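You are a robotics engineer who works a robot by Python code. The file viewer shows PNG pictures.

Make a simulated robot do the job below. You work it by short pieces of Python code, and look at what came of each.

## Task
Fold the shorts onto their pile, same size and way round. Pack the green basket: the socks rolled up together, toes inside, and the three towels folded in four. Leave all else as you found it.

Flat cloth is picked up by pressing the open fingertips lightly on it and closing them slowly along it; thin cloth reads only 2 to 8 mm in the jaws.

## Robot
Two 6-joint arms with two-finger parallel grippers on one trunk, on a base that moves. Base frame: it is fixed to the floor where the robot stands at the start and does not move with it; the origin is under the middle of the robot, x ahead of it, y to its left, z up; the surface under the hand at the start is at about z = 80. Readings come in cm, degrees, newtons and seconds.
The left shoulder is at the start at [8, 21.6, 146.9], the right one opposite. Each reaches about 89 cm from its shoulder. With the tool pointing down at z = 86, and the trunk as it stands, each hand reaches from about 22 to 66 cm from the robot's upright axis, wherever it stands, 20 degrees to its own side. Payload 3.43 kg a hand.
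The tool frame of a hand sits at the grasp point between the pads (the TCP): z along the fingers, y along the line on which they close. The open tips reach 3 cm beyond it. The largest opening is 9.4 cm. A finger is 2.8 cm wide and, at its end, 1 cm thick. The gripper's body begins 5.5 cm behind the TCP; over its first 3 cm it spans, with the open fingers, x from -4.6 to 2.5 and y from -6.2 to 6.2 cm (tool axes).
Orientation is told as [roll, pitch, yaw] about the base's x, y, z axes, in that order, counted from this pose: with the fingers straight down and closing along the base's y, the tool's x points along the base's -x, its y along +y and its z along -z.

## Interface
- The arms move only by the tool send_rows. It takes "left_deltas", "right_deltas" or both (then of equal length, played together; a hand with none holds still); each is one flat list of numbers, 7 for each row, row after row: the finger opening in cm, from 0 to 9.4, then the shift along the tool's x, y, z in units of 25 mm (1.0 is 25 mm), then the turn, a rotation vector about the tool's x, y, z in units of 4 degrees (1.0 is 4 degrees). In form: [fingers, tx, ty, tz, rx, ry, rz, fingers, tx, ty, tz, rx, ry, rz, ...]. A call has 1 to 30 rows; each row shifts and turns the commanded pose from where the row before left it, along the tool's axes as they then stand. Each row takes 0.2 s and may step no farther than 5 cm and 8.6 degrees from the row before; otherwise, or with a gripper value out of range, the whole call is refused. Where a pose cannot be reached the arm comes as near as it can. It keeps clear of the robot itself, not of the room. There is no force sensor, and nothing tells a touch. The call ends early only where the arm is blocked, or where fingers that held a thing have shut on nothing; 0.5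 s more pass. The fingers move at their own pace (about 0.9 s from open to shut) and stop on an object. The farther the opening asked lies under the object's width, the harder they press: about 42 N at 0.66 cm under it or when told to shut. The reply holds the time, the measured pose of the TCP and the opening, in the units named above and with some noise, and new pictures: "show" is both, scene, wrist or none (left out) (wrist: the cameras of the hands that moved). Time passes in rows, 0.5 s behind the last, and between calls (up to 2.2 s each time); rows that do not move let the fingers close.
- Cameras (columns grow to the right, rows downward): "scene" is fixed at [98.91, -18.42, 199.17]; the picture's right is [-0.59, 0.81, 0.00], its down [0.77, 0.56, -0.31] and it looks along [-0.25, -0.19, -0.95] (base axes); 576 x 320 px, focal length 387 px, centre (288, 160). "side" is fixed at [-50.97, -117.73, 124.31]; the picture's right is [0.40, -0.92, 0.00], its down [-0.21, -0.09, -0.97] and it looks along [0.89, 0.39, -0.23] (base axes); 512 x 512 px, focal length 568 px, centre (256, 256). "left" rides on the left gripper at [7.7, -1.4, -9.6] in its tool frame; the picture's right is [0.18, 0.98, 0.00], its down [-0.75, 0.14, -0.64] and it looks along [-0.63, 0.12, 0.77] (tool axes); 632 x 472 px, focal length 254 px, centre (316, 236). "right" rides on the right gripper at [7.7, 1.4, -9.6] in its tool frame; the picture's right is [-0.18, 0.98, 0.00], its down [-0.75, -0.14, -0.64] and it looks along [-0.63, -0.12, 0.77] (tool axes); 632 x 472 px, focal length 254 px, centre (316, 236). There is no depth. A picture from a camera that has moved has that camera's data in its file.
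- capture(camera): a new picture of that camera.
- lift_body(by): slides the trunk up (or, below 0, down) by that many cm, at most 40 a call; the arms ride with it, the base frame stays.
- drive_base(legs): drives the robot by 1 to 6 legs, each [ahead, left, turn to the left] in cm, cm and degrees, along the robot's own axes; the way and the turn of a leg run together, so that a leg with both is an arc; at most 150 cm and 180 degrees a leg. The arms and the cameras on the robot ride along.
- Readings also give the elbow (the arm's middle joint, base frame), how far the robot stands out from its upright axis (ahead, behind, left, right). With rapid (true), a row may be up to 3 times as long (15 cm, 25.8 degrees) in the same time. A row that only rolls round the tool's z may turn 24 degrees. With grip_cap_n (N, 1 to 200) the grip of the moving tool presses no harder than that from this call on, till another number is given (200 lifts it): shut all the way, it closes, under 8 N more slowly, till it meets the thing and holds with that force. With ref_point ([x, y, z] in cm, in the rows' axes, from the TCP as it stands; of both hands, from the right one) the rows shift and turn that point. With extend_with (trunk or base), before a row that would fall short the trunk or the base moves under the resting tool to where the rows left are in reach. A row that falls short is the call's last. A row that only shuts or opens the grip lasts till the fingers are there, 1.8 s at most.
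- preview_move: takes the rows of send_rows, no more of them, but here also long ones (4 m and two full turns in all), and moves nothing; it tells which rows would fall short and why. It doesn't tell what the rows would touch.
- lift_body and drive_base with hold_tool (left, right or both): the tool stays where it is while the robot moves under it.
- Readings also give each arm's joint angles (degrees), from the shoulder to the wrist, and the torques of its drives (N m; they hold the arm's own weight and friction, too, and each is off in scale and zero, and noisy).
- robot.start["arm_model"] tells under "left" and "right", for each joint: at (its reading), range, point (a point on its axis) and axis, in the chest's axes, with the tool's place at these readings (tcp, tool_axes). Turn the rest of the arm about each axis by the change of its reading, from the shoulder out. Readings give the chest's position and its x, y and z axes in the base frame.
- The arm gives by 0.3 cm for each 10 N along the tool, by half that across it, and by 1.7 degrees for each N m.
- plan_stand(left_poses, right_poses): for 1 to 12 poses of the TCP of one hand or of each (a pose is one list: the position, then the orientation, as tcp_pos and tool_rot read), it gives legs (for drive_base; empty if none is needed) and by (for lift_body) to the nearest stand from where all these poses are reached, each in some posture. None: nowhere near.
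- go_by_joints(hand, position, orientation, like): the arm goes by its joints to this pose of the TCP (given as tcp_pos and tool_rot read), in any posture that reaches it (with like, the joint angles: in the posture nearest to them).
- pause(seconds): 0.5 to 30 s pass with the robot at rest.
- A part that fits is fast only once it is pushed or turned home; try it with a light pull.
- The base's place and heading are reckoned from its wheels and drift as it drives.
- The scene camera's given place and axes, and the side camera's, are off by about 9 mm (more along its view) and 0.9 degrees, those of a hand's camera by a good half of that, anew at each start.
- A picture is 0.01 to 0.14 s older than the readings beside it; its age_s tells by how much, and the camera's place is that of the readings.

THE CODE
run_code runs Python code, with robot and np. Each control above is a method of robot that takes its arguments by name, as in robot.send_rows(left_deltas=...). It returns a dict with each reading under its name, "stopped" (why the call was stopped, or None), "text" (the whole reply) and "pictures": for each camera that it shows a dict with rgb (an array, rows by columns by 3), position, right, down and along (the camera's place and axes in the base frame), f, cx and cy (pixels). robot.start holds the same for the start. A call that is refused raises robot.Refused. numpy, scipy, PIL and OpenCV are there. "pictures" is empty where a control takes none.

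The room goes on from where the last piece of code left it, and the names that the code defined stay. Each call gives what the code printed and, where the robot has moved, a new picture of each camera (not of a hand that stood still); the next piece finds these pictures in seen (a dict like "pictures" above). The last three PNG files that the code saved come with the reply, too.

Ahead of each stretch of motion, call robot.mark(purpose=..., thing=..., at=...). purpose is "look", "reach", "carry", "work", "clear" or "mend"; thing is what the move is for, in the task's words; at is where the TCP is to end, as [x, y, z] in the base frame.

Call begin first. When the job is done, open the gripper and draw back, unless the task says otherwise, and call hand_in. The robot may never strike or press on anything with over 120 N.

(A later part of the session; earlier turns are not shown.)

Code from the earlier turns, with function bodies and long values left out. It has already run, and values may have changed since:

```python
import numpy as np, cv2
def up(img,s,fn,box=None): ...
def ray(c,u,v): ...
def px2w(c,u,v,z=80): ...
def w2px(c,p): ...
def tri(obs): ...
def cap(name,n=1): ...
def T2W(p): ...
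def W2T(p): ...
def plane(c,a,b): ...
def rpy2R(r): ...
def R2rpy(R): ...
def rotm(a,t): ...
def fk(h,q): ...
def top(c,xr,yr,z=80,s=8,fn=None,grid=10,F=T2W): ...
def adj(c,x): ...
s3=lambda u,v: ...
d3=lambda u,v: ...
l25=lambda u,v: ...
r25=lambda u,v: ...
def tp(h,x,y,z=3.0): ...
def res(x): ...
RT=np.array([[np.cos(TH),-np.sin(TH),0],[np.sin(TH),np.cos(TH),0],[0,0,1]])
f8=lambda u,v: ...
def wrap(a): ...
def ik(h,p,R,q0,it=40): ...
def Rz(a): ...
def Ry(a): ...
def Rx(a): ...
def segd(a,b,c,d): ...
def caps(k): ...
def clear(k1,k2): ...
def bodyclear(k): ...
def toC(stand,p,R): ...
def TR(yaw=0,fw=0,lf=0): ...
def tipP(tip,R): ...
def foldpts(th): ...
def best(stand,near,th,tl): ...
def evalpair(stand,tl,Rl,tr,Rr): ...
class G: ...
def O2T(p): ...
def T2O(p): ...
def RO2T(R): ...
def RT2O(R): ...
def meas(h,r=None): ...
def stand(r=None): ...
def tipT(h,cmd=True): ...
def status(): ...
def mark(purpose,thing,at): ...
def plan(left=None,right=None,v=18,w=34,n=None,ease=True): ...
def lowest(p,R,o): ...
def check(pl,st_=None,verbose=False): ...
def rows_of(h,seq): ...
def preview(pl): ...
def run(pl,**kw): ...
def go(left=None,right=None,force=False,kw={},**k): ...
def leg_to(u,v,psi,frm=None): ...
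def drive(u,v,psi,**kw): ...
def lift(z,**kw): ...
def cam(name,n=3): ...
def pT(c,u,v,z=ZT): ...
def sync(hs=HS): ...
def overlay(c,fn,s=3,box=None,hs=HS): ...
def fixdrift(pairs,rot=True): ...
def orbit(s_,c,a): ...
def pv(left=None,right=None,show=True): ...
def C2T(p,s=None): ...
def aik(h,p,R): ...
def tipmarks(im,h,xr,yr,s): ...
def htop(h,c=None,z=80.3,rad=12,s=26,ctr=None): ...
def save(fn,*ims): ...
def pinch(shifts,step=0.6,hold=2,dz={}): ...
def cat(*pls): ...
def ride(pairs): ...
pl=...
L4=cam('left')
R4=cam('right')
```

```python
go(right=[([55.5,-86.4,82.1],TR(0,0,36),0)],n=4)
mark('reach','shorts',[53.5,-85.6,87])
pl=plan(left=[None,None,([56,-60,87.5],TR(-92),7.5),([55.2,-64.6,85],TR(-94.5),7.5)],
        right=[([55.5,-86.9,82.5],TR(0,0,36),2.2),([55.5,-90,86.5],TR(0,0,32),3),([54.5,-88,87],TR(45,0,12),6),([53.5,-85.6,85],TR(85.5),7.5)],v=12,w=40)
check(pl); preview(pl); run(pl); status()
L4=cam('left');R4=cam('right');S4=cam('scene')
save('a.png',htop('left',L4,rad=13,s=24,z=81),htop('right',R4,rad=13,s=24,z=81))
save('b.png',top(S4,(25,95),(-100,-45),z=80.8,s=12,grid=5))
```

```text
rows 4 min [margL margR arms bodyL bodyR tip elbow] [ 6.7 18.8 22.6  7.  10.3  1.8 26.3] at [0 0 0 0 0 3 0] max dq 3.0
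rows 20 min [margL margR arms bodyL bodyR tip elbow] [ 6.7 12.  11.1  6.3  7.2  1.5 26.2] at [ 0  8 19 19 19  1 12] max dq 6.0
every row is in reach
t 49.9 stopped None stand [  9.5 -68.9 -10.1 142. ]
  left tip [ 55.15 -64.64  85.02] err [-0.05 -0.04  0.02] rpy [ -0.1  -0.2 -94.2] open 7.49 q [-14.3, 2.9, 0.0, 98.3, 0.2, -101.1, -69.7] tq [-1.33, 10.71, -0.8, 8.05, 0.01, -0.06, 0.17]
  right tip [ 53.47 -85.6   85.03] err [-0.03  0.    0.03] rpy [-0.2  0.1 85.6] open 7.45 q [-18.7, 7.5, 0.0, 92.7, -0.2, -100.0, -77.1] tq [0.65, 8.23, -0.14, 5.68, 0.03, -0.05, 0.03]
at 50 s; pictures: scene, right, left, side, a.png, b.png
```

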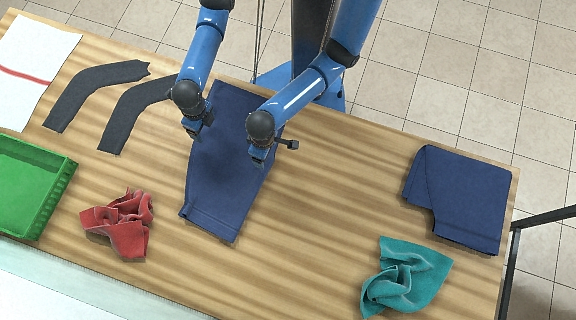

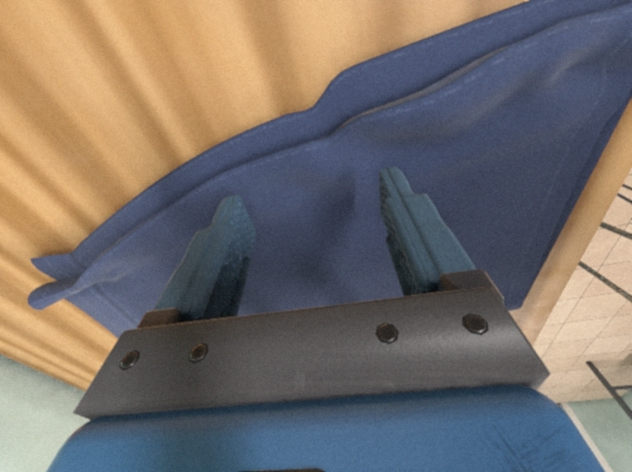

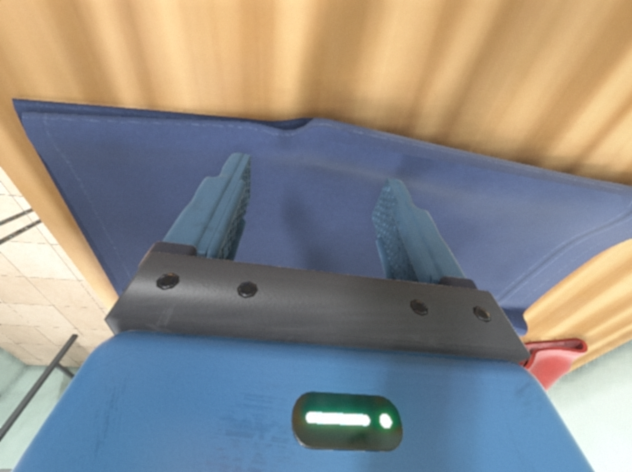

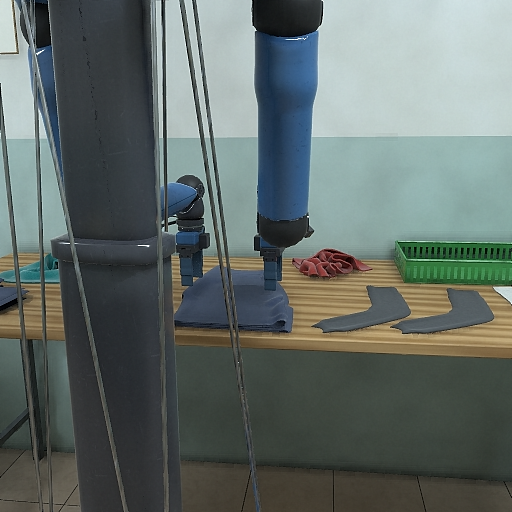

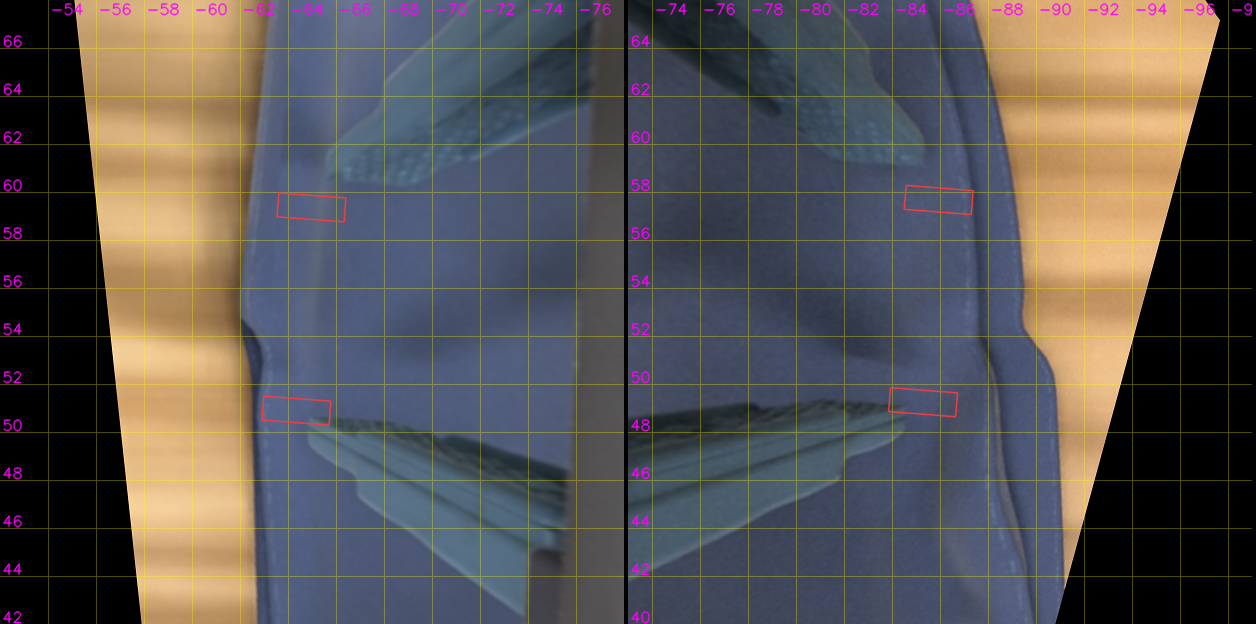

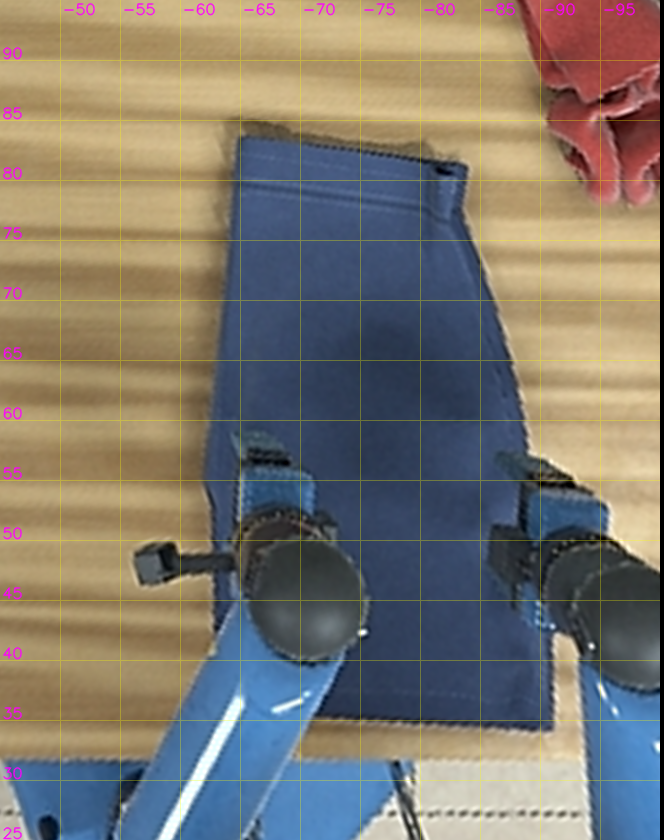

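```python
go(left=[([55.2,-64.9,80.25],None,7.5)],right=[([53.6,-85.4,80.25],None,7.5)],n=6); status()
run(pinch({'left':[0,0,0],'right':[0,0,0]},step=0.7)); status()
```

```text
rows 6 min [margL margR arms bodyL bodyR tip elbow] [14.7 15.7 10.6  6.3  7.2  0.5 26.3] at [0 0 5 2 1 5 1] max dq 2.0
t 51.6 stopped None stand [  9.3 -68.9 -10.1 142. ]
  left tip [ 55.23 -64.94  80.51] err [ 0.03 -0.04  0.26] rpy [  0.2  -0.2 -94.2] open 7.49 q [-14.7, 3.2, 0.0, 89.7, 0.1, -92.8, -69.4] tq [-1.36, 9.46, -0.95, 6.61, 0.26, 0.15, 0.09]
  right tip [ 53.49 -85.44  80.49] err [-0.11 -0.04  0.24] rpy [-0.2  0.1 85.6] open 7.45 q [-18.9, 7.7, 0.0, 84.1, -0.2, -91.7, -76.8] tq [-0.13, 6.93, -0.19, 4.26, 0.11, 0.27, -0.01]
t 58.2 stopped None stand [  9.3 -68.9 -10.1 142. ]
  left tip [ 55.15 -64.99  80.55] err [-0.05 -0.09  0.3 ] rpy [  0.    0.1 -94.4] open 0.98 q [-15.0, 3.3, 0.0, 89.7, 0.0, -93.1, -69.4] tq [-0.52, 10.08, -1.21, 6.41, 0.01, 0.15, 0.14]
  right tip [ 53.64 -85.31  80.74] err [0.04 0.09 0.49] rpy [-0.4  0.  85.8] open 1.13 q [-18.9, 7.9, 0.0, 84.4, 0.0, -92.0, -76.9] tq [0.4, 5.34, -0.18, 2.98, -0.11, -0.19, 0.0]
at 58 s; pictures: scene, right, left, side
```

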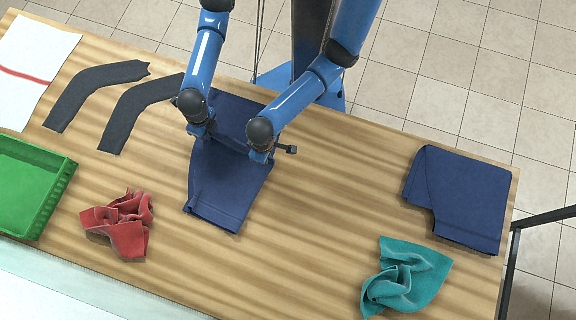

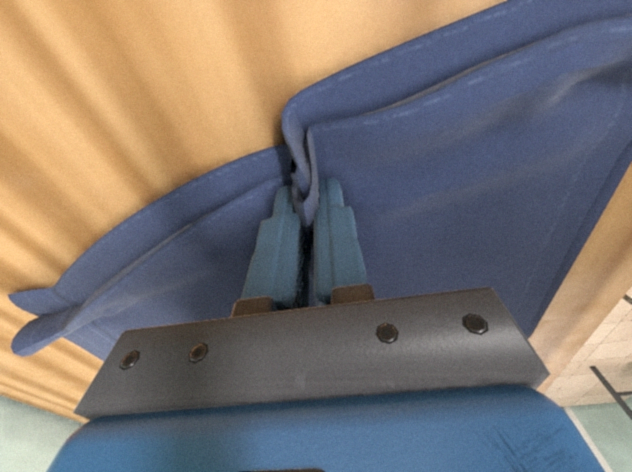

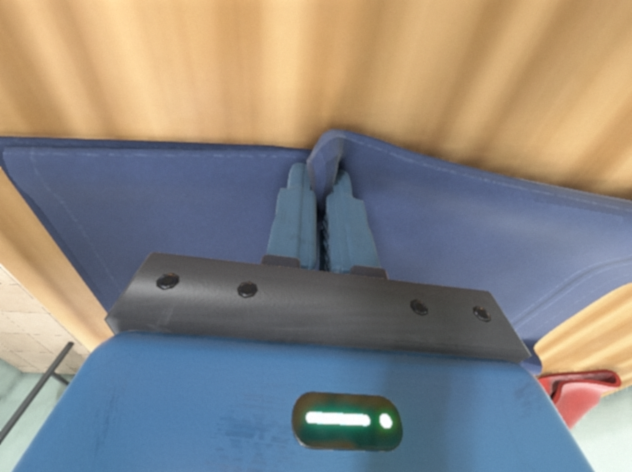

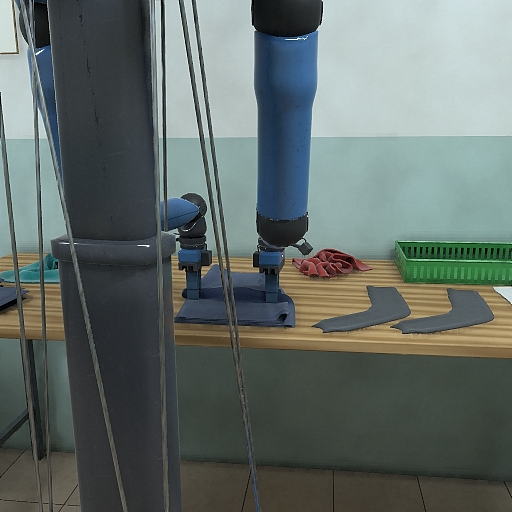

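```python
ZT=80.0
P_=(-5,-2,0,150)
for u,z,fw in ((62,112,35),(54,99,42),(45,90,50),(37.3,84,55),(31,87,55)):
    e=evalpair(P_,[u,7.4,z],TR(-90,fw),[u,-13.1,z],TR(90,fw)); print(u,z,np.round(e[:4],1),e[4].round(0),e[5].round(0))
mark('carry','shorts',[61,-3,114])
lift(150)
s_=stand()
def RF(p,R,frm,to):  # a pose at stand frm -> the same robot-relative pose at stand to
    pc,Rc=toC(frm,p,R); return C2T(pc,to),Rz(to[2])@Rc
l=RF([60,7.4,113],TR(-90,35),P_,s_); r=RF([60,-13.1,113],TR(90,35),P_,s_); print(l[0],r[0])
pl_,pr_=tipT('left')[0],tipT('right')[0]
pl=plan(left=[(pl_+[3,0,14],TR(-96,14,-1),0),(l[0],l[1],0)],right=[(pr_+[2.5,0,14],TR(84,14,-1),0),(r[0],r[1],0)],v=15)
check(pl); preview(pl); run(pl); status()
up(cam('side')['rgb'],5,'b.png',(130,130,330,350))
```

```text
62 112 [28.5 28.4 10.5 13.1] [-15.  24.   0.  97.  -9. -86. -77.] [-13.  23.   0.  98.  -7. -87. -79.]
54 99 [40.2 43.1 10.5  5.9] [-19.   3.   0.  98. -14. -61. -69.] [-17.   2.   0.  99. -13. -61. -71.]
45 90 [34.5 37.8 10.5  3.7] [-27. -12.   0.  93. -33. -39. -45.] [-24. -13.   0.  94. -30. -37. -49.]
37.3 84 [22.2 26.3 10.5  5.3] [-39. -18.   0.  83. -65. -35.  -5.] [-35. -20.   0.  84. -64. -31.  -8.]
31 87 [-3.1 -2.2 10.5  6.9] [-54. -27.   0.  94. -62. -49.   0.] [-50. -29.   0.  95. -63. -45.  -1.]
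t 59.8 stopped None stand [  9.5 -68.9 -10.1 150. ]
  left tip [ 55.23 -64.99  88.21] err [0. 0. 0.] rpy [ -0.1   0.  -94.4] open 0.92 q [-14.9, 3.3, 0.0, 89.3, 0.0, -92.7, -69.4] tq [-1.05, 10.47, -0.58, 8.13, -0.12, -0.21, 0.07]
  right tip [ 53.55 -85.4   88.21] err [0. 0. 0.] rpy [ 0.   0.1 85.7] open 0.82 q [-18.9, 7.9, 0.0, 83.7, -0.1, -91.6, -76.9] tq [0.57, 8.21, -0.3, 5.89, -0.16, -0.23, -0.01]
[ 75.12223368 -71.06062543 112.95      ] [ 71.53211692 -91.24381303 112.95      ]
rows 14 min [margL margR arms bodyL bodyR tip elbow] [10.9 12.2 10.4  5.7  6.4  9.4 33.8] at [6 6 0 2 3 0 2] max dq 6.0
every row is in reach
t 63.7 stopped None stand [  9.5 -68.9 -10.1 150. ]
  left tip [ 74.98 -71.   112.99] err [-0.15  0.06  0.04] rpy [ 3.490e+01  1.000e-01 -1.001e+02] open 0.93 q [-15.7, 21.4, 0.0, 102.7, -9.0, -90.2, -77.2] tq [-0.52, 16.77, -1.2, 8.31, -0.34, 0.68, 0.02]
  right tip [ 71.53 -91.35 112.91] err [-0.   -0.11 -0.04] rpy [-34.7   0.1  80. ] open 0.79 q [-13.4, 21.1, 0.0, 103.2, -7.6, -90.2, -79.0] tq [1.15, 11.75, -0.22, 6.13, -0.36, 1.17, -0.03]
at 64 s; pictures: scene, right, left, side, b.png
```

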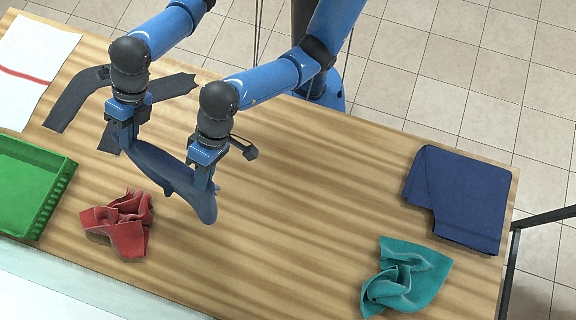

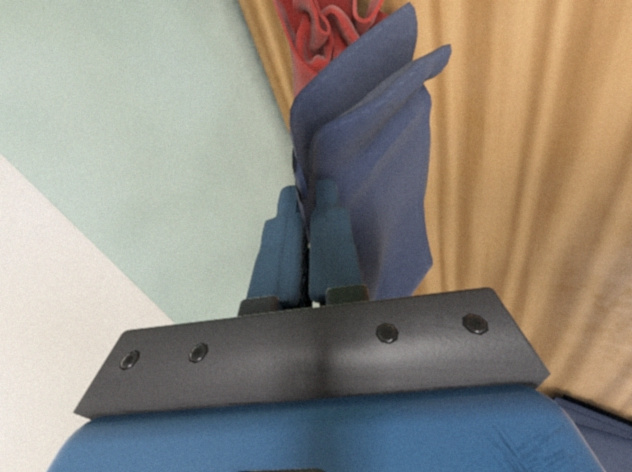

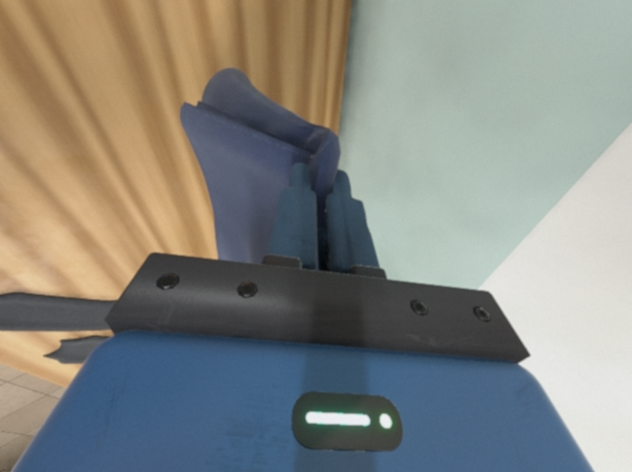

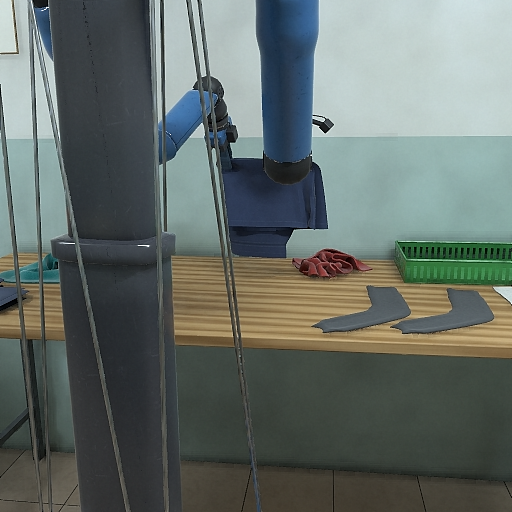

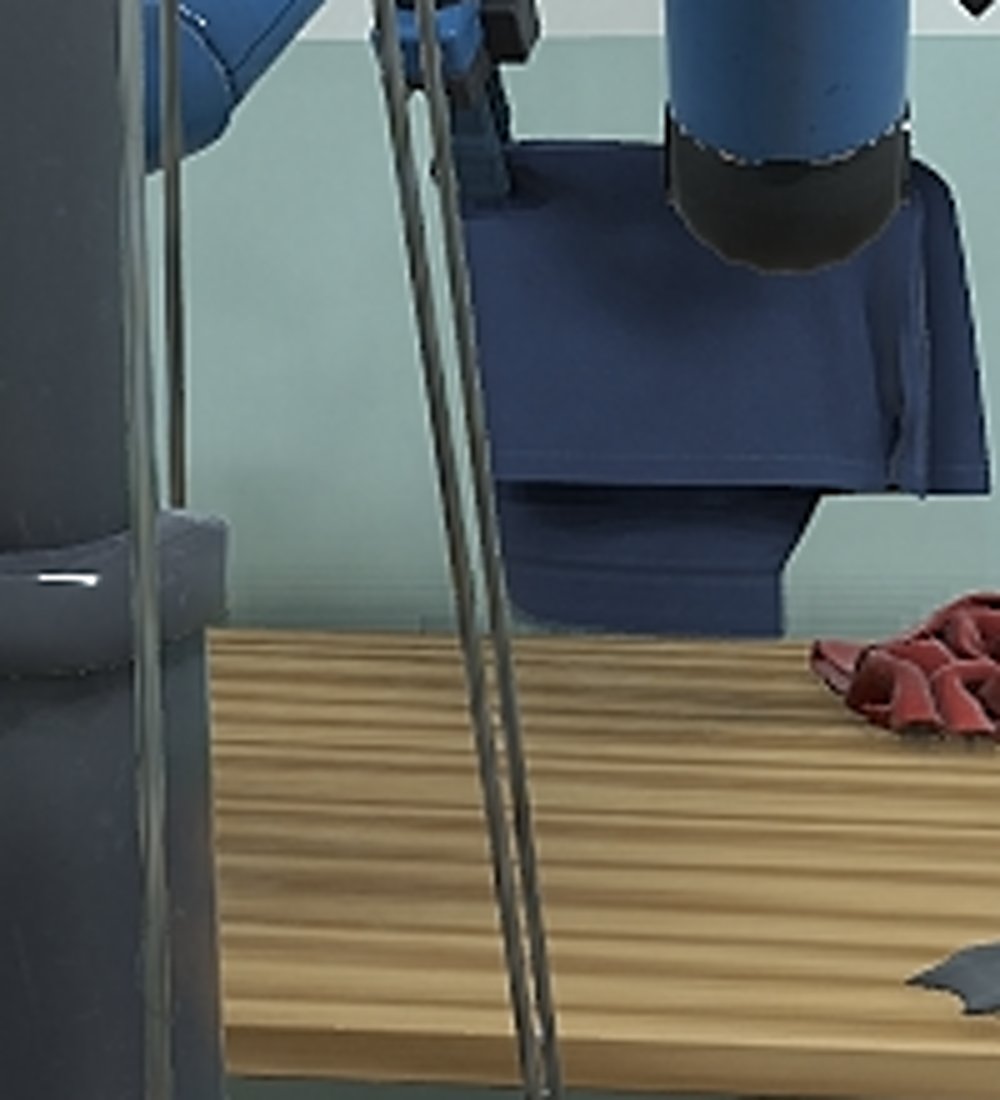

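```python
drive(-7,-2,0)
L4=cam('left');R4=cam('right');S4=cam('scene')
overlay(S4,'a.png',6,(376,60,576,320))
```

```text
t 71.2 stopped None stand [-7.7e+00 -1.7e+00 -1.0e-01  1.5e+02]
  left tip [ 57.06   7.71 112.98] err [0. 0. 0.] rpy [ 34.8   0.2 -90.1] open 0.92 q [-15.7, 21.4, 0.0, 102.7, -9.0, -90.3, -77.2] tq [-0.13, 17.96, -0.59, 7.79, -0.5, 0.73, 0.07]
  right tip [ 57.17 -12.96 112.91] err [0. 0. 0.] rpy [-35.   -0.1  89.9] open 0.78 q [-13.4, 20.8, 0.0, 103.5, -7.6, -89.9, -78.9] tq [0.96, 12.01, -0.24, 5.96, -0.33, 1.18, -0.07]
at 72 s; pictures: scene, right, left, side, a.png
```

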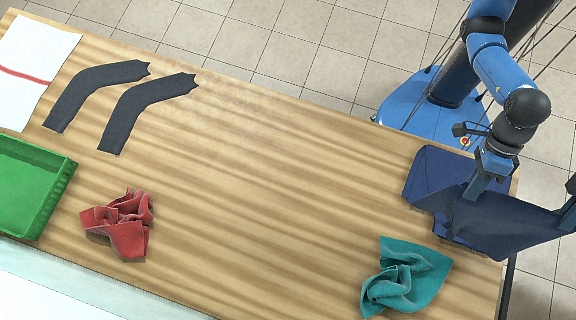

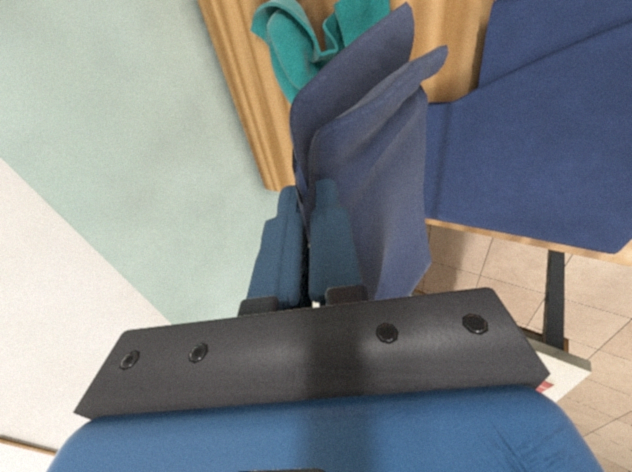

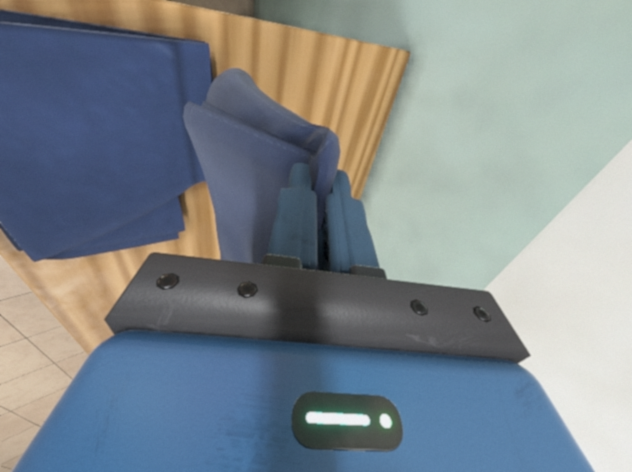

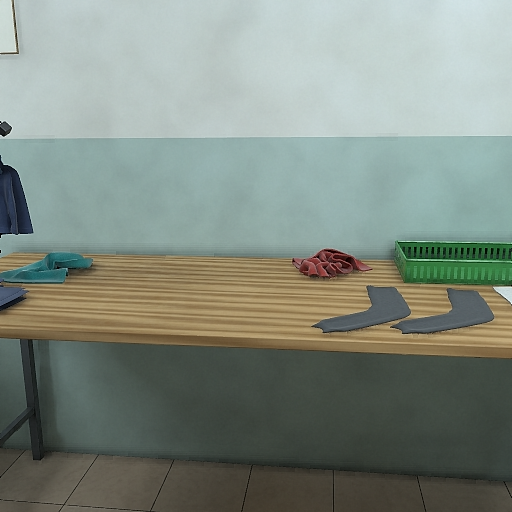

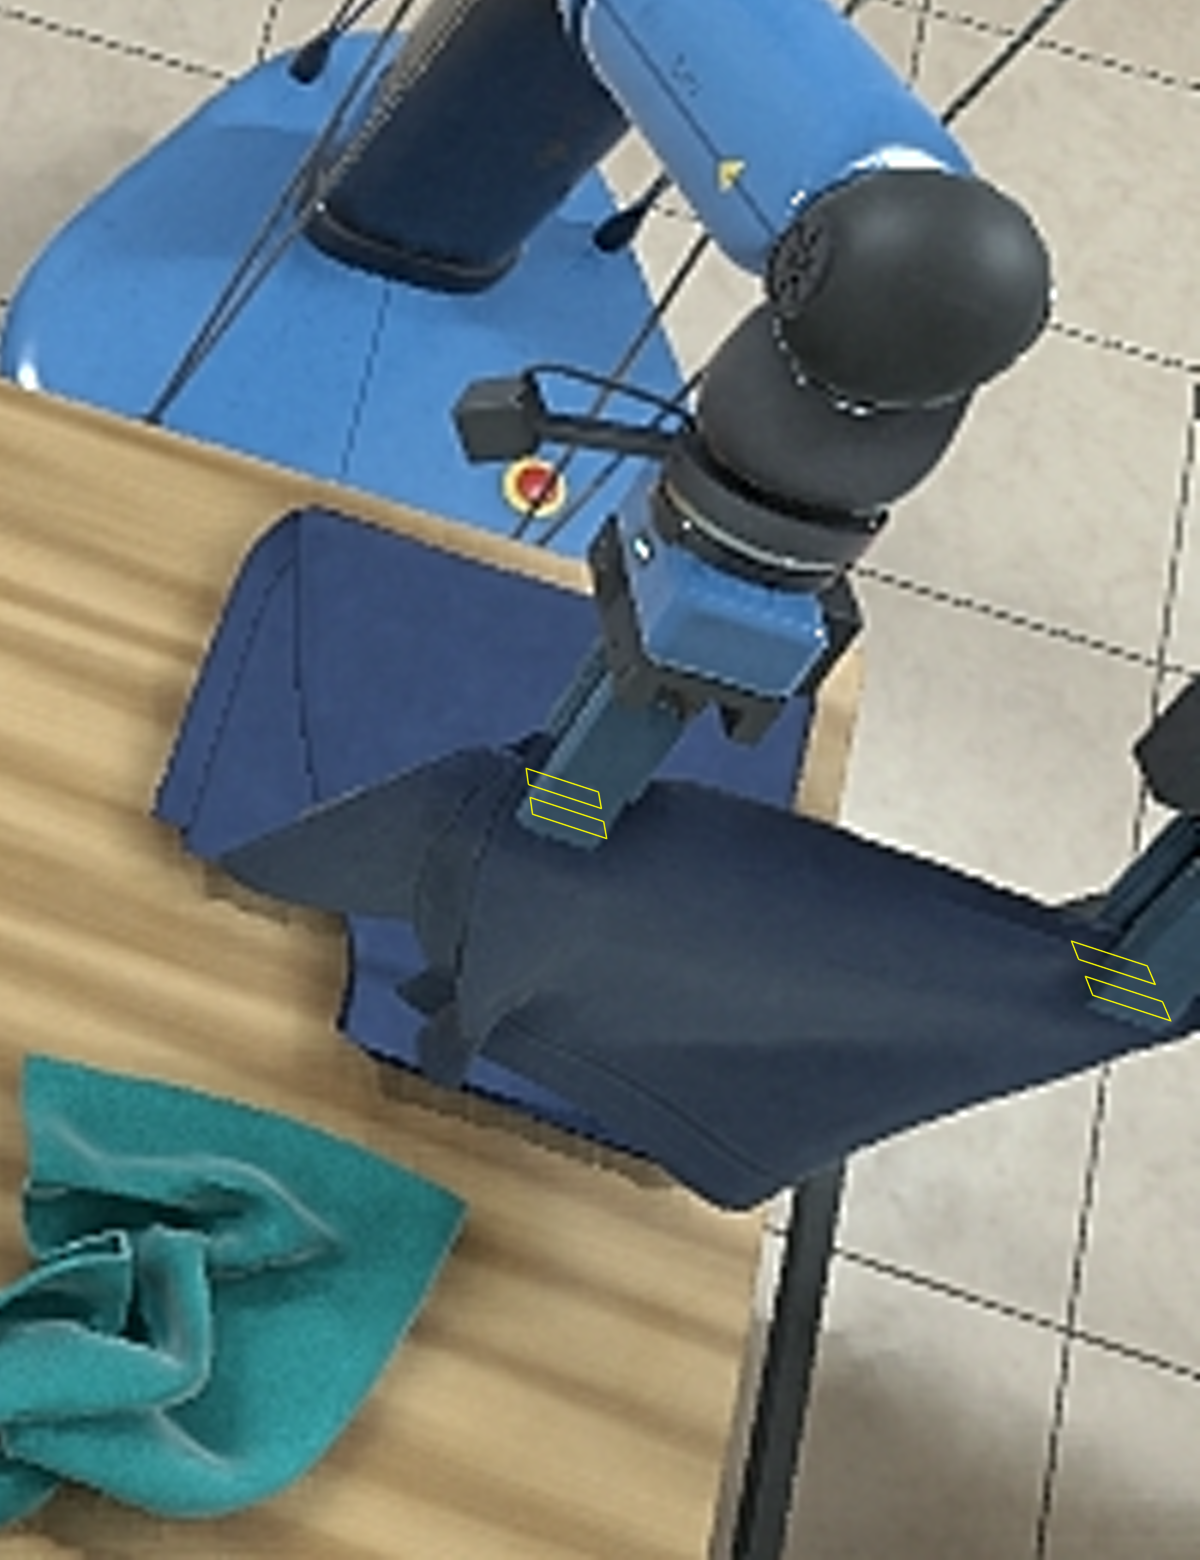

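```python
print('p2',pT(L4,208,42,82.0),'p3',pT(L4,184,230,82.3),'right cam p near-left',pT(R4,615,253,82.0))
def triT(*obs):
    p,r=tri(obs); return W2T(p).round(1),r
print('waist left',triT((S4,497.7,261.5),(L4,232,69)))
print('hem outer right',triT((S4,376+220/6,60+863/6),(R4,409,4),(cam('side'),33,233)))
save('a.png',top(L4,(28,72),(-26,16),z=82.1,s=16,grid=5),top(R4,(28,72),(-26,16),z=82.1,s=16,grid=5))
```

```text
p2 [60.95712487 10.69389263 82.        ] p3 [ 54.02257007 -18.12792885  82.3       ] right cam p near-left [34.46971239 10.19757932 82.        ]
waist left (array([63.3,  8.8, 84.7]), [array([-1. , -1.6]), array([ 2.8, -2.5])])
hem outer right (array([ 58.4, -20.4,  96. ]), [array([ 0.9, -0.7]), array([-5.3, -3.7]), array([-0.6,  1. ])])
at 72 s; pictures: a.png
```

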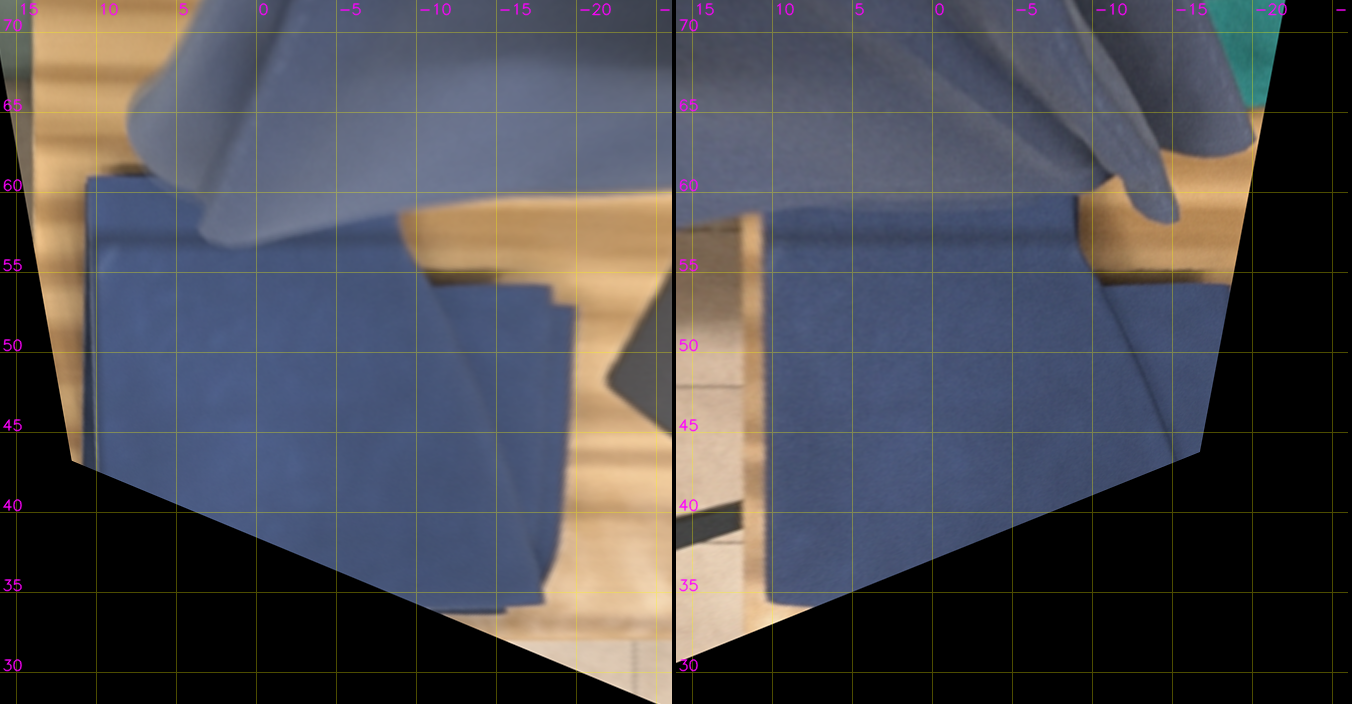

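```python
def both(u,z,fw,vl,vr,o=0,yl=-90,yr=90): return ([u,vl,z],TR(yl,fw),o),([u,vr,z],TR(yr,fw),o)
def go2(pts,**k):
    go(left=[p[0] for p in pts],right=[p[1] for p in pts],**k)
mark('carry','shorts',[35,-2.6,86])
go2([both(58.3,108,38,7.7,-12.9),both(56,104,42,7.7,-12.9),both(50.5,97.5,46,7.7,-12.9)],v=11); status()
L4=cam('left');R4=cam('right');S4=cam('scene')
save('a.png',top(L4,(28,72),(-26,16),z=82.1,s=16,grid=5),top(R4,(28,72),(-26,16),z=82.1,s=16,grid=5))
up(S4['rgb'],6,'b.png',(376,100,576,320))
```

```text
rows 11 min [margL margR arms bodyL bodyR tip elbow] [26.7 27.  10.6  5.2  5.1 16.8 33.7] at [ 0  0  2 10 10 10 10] max dq 5.0
t 74.8 stopped None stand [-7.8e+00 -1.5e+00 -1.0e-01  1.5e+02]
  left tip [50.4   7.74 97.48] err [-0.1   0.04 -0.02] rpy [ 45.7   0.1 -90.1] open 0.92 q [-20.1, -0.2, 0.0, 97.3, -17.7, -54.4, -65.3] tq [-1.09, 10.81, -0.49, 9.07, -0.4, 0.68, 0.06]
  right tip [ 50.45 -12.79  97.54] err [-0.05  0.11  0.04] rpy [-45.8   0.   89.8] open 0.78 q [-17.3, -1.1, 0.0, 98.2, -15.5, -53.7, -68.3] tq [0.78, 6.67, -0.22, 6.21, -0.4, 1.32, -0.04]
at 75 s; pictures: scene, right, left, side, a.png, b.png
```

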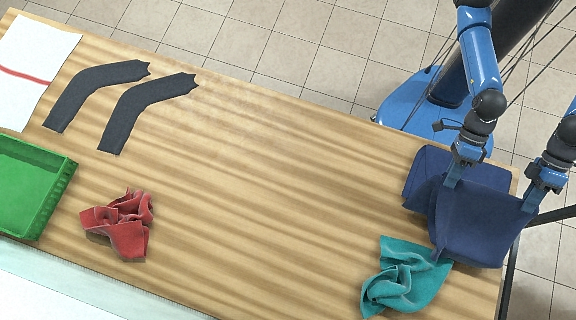

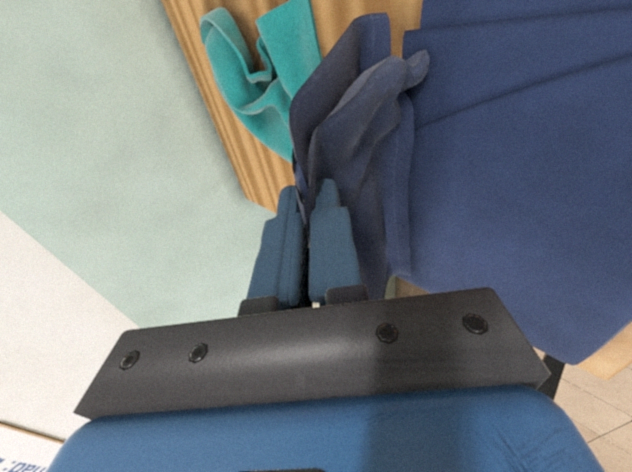

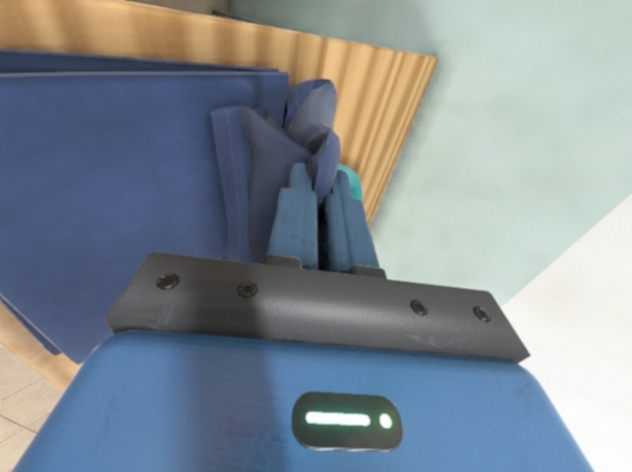

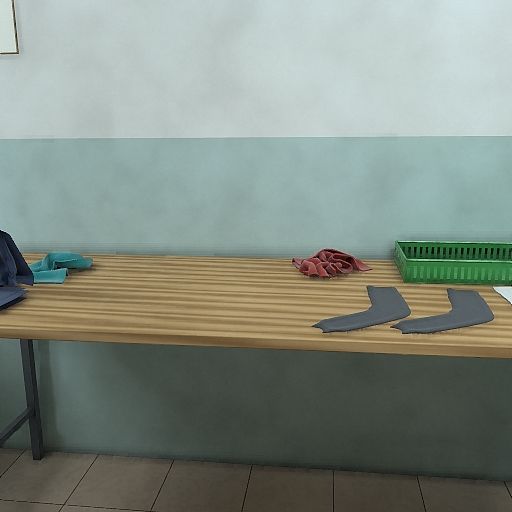

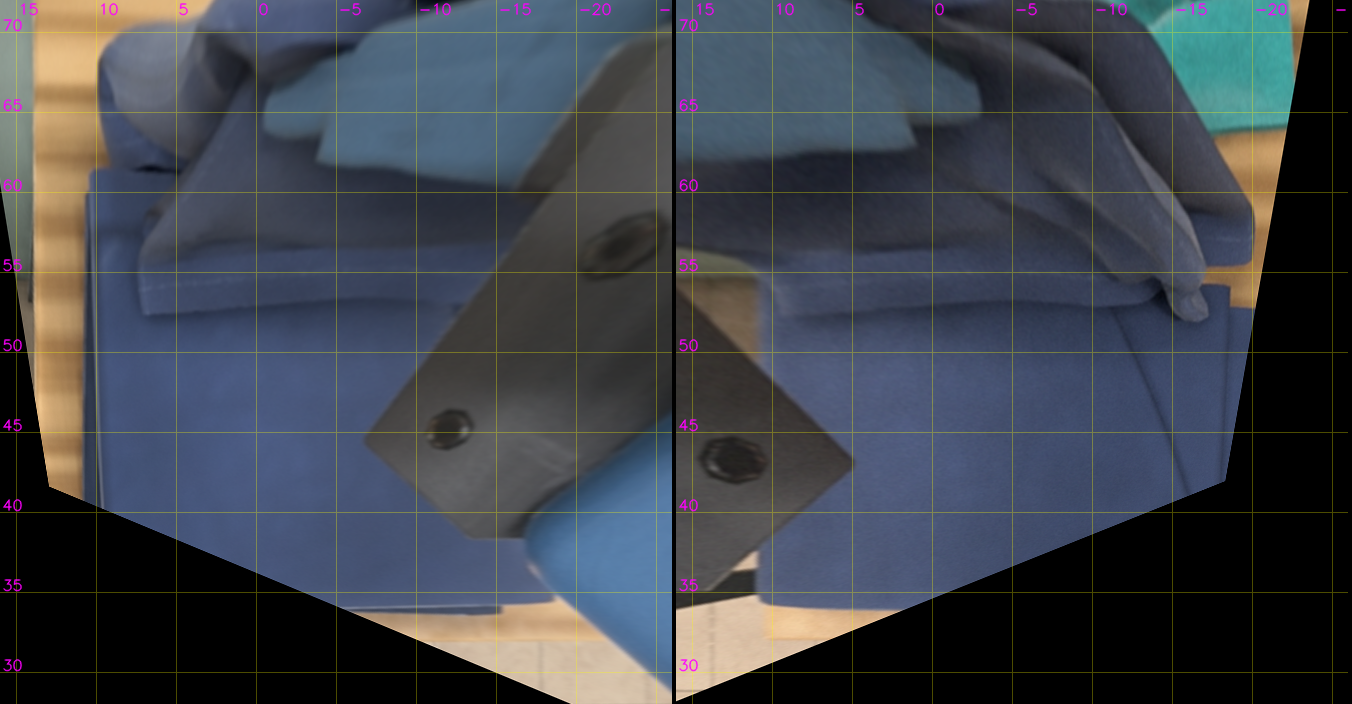

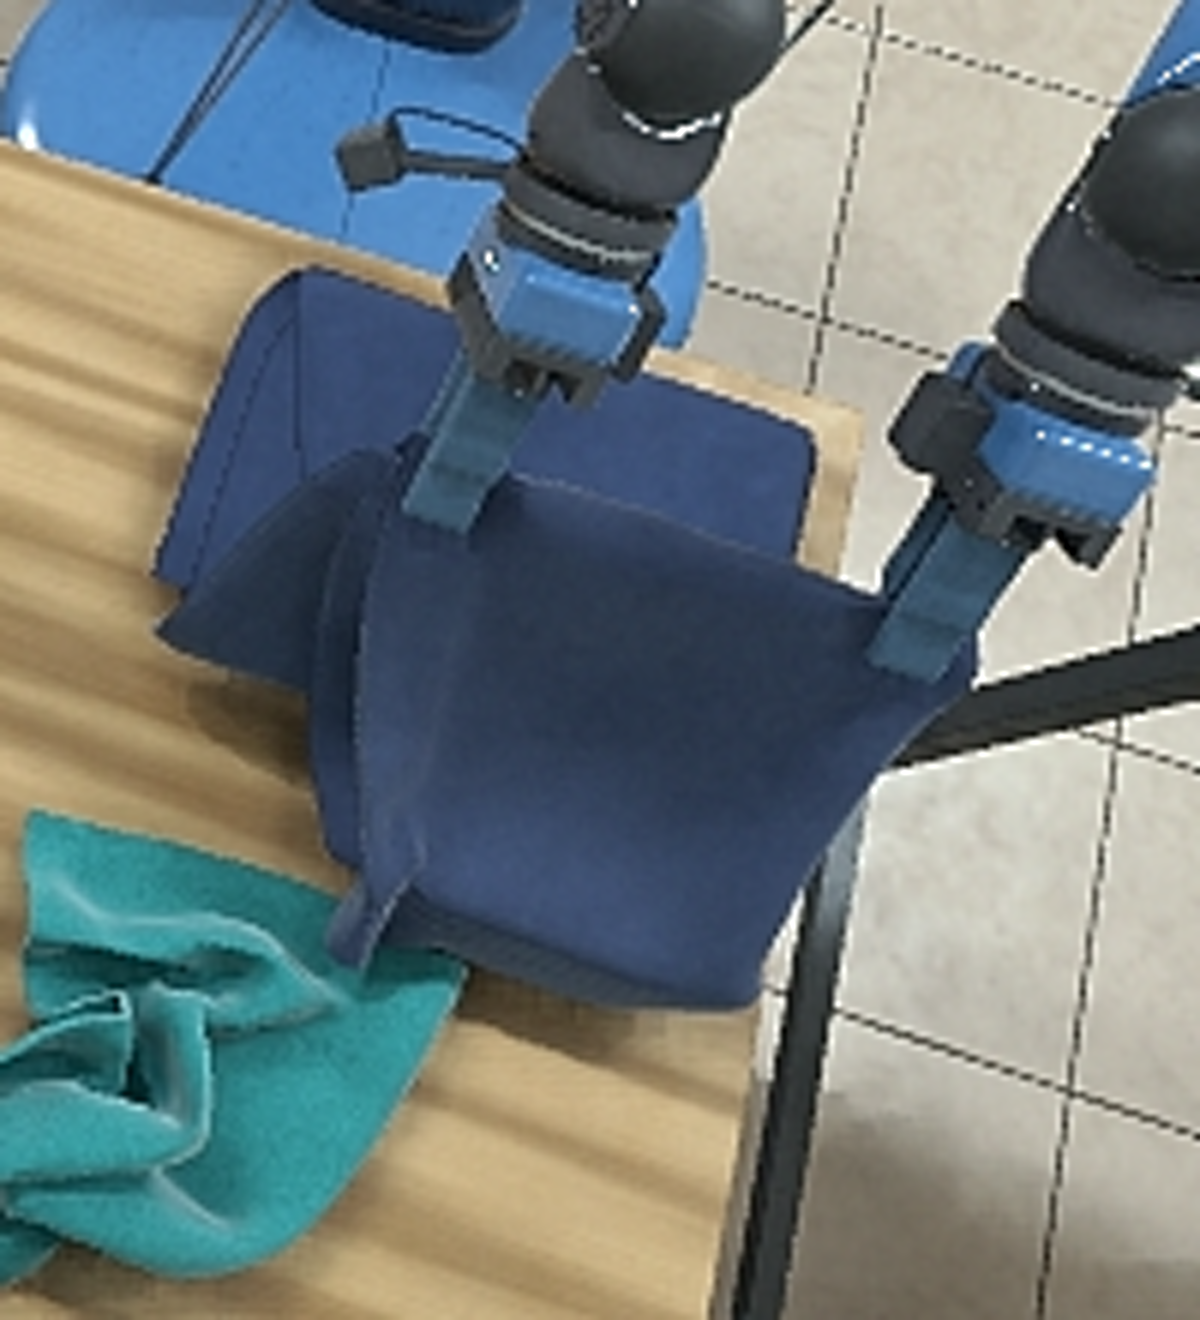

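```python
mark('mend','shorts',[61,-2.6,110])
go2([both(54,104,32,7.7,-12.9),both(61.5,107.5,14,7.7,-12.9)],v=12); status()
L4=cam('left');R4=cam('right');S4=cam('scene');D4=cam('side')
up(S4['rgb'],5,'b.png',(376,100,576,320)); up(D4['rgb'],7,'a.png',(0,170,120,320))
```

```text
rows 10 min [margL margR arms bodyL bodyR tip elbow] [20.8 20.3 10.6  5.4  5.3 17.5 33.7] at [8 9 3 0 0 0 0] max dq 8.0
t 77.7 stopped None stand [-7.8e+00 -1.5e+00 -1.0e-01  1.5e+02]
  left tip [ 61.51   7.78 107.55] err [0.01 0.08 0.05] rpy [ 14.2  -0.2 -90.1] open 0.89 q [-12.3, 38.6, 0.0, 69.6, -2.8, -94.3, -78.3] tq [-0.35, 21.82, -0.91, 7.59, -0.15, 0.22, 0.1]
  right tip [ 61.43 -12.78 107.54] err [-0.07  0.12  0.04] rpy [-14.2  -0.1  90. ] open 0.77 q [-10.6, 37.9, 0.0, 70.9, -2.5, -94.8, -80.0] tq [0.52, 15.14, -0.35, 6.15, -0.25, 0.5, -0.01]
at 80 s; pictures: scene, right, left, side, b.png, a.png
```

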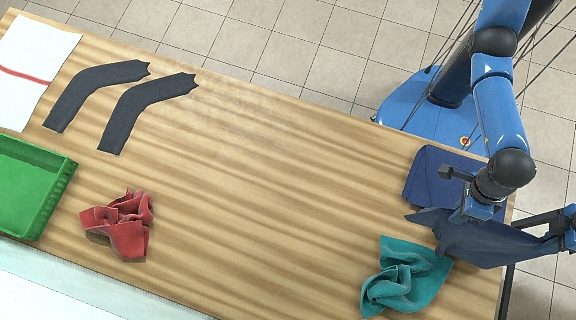

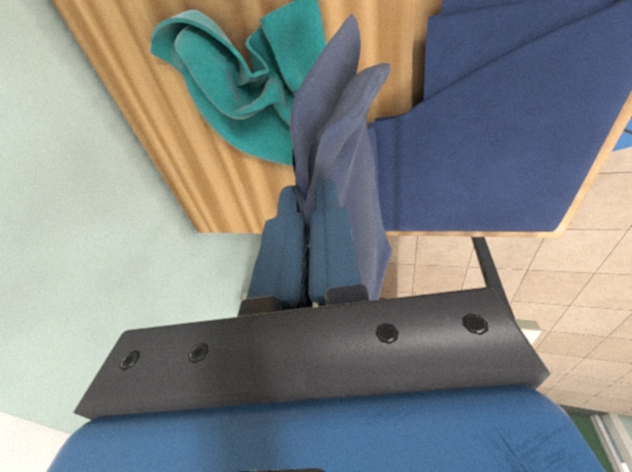

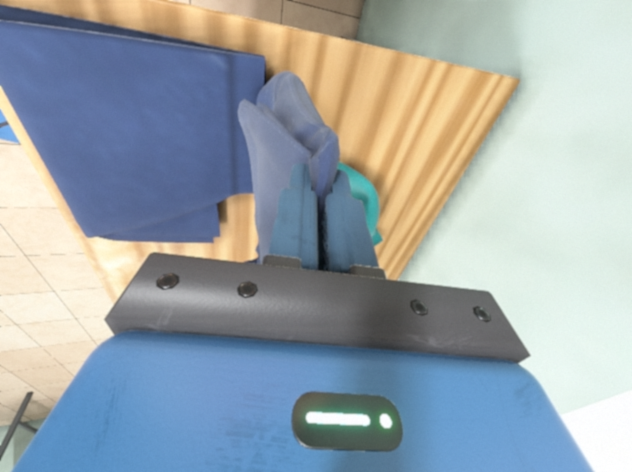

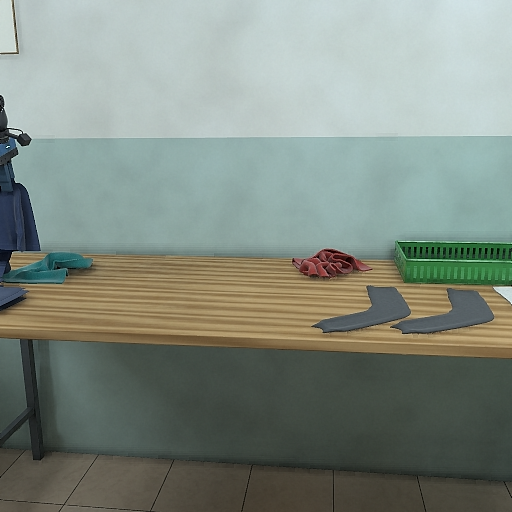

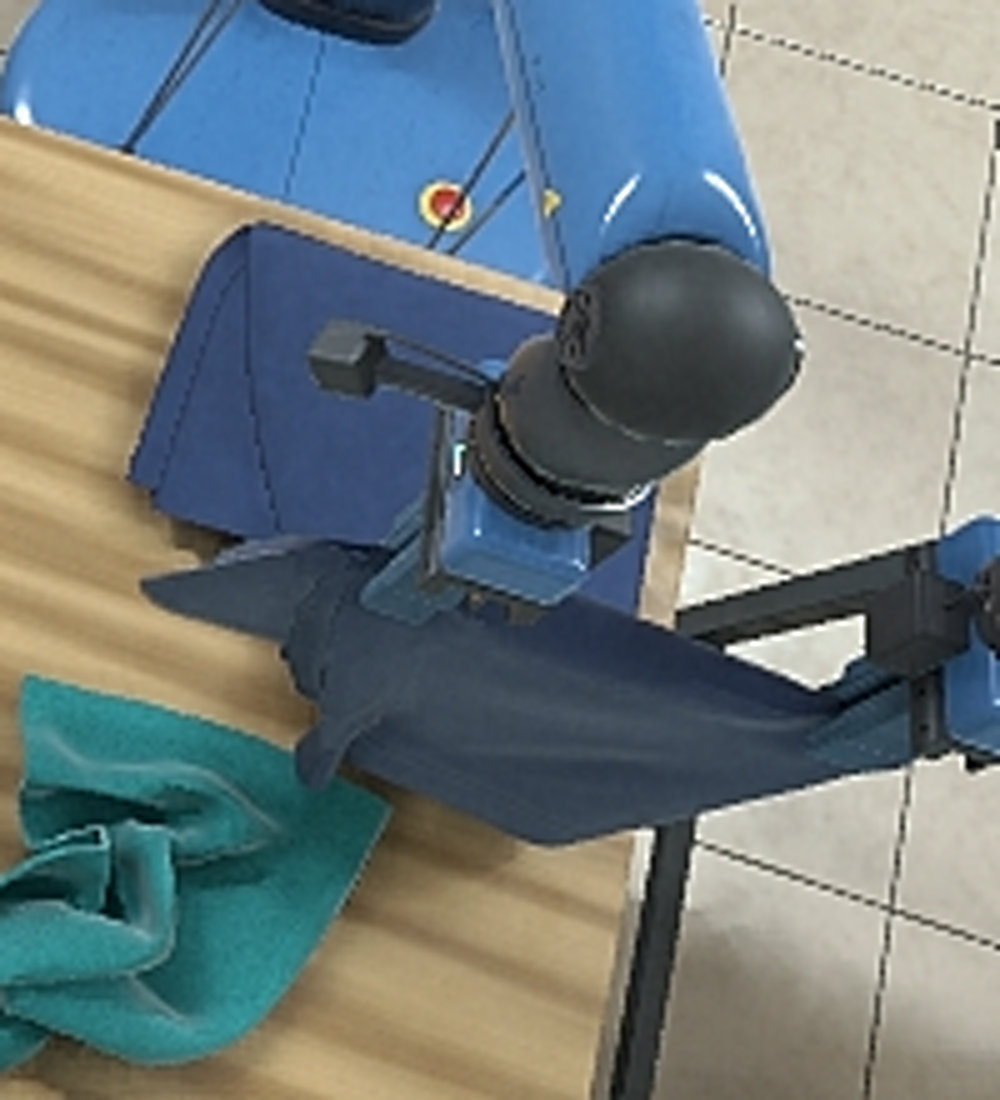

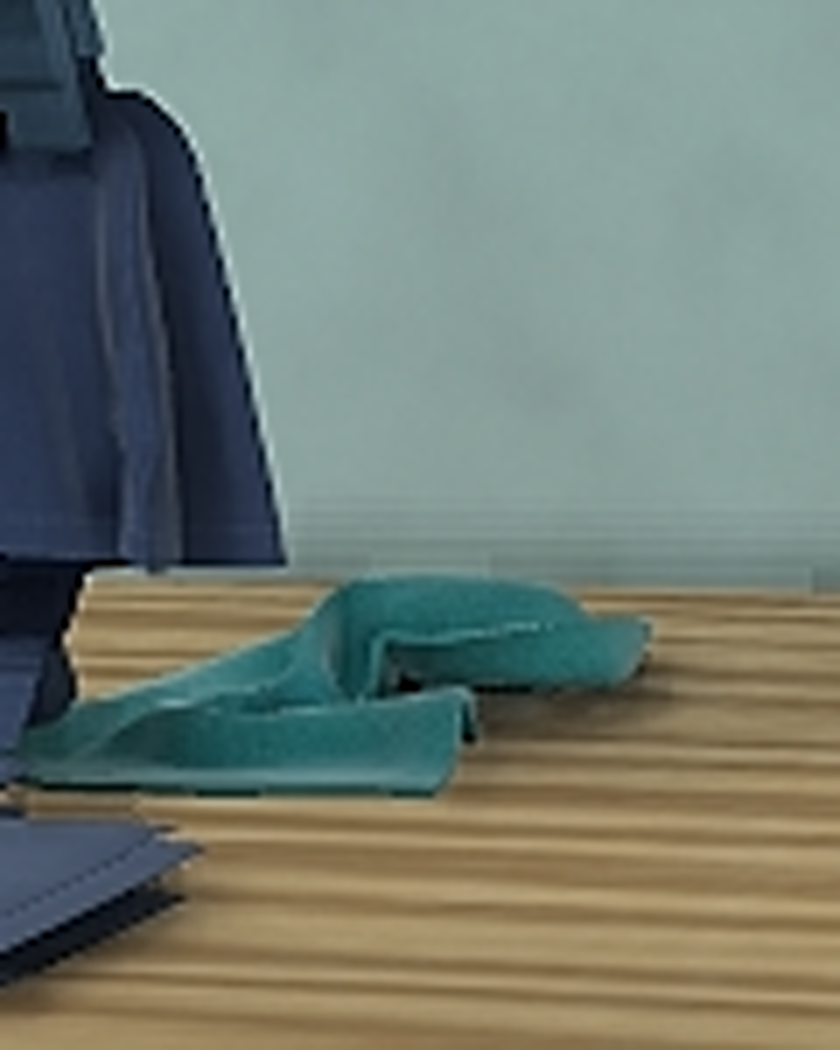

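```python
print(tri([(D4,40.7,251),(S4,376+140/5,100+583/5)])[0].round(1)@RT)
mark('carry','shorts',[35,-2.6,86])
go2([both(61,105.8,14,7.7,-12.9),both(57.5,103.8,14,7.7,-12.9),both(55.3,101,14,7.7,-12.9),both(48.5,98,16,7.7,-12.9)],v=12); status()
L4=cam('left');R4=cam('right');S4=cam('scene');D4=cam('side')
save('a.png',top(L4,(28,72),(-26,16),z=82.1,s=16,grid=5),top(R4,(28,72),(-26,16),z=82.1,s=16,grid=5))
up(S4['rgb'],5,'b.png',(376,100,576,320))
```

```text
[ 61.43470452 -20.72817117  90.7       ]
rows 10 min [margL margR arms bodyL bodyR tip elbow] [21.6 21.3 10.6  9.2  9.3 17.7 35.4] at [3 3 0 9 9 9 9] max dq 5.0
t 82.7 stopped None stand [-7.8e+00 -1.5e+00 -1.0e-01  1.5e+02]
  left tip [48.47  7.72 98.02] err [-0.03  0.02  0.02] rpy [ 16.1  -0.1 -90.1] open 0.89 q [-16.3, 13.3, 0.0, 92.5, -4.4, -90.3, -74.4] tq [-1.71, 14.14, -0.91, 8.03, -0.3, 0.19, 0.15]
  right tip [ 48.42 -12.78  97.99] err [-0.08  0.12 -0.01] rpy [-15.9   0.   90. ] open 0.77 q [-13.9, 12.6, 0.0, 93.4, -3.8, -90.6, -76.6] tq [0.73, 10.46, -0.16, 5.8, -0.16, 0.24, -0.06]
at 83 s; pictures: scene, right, left, side, a.png, b.png
```

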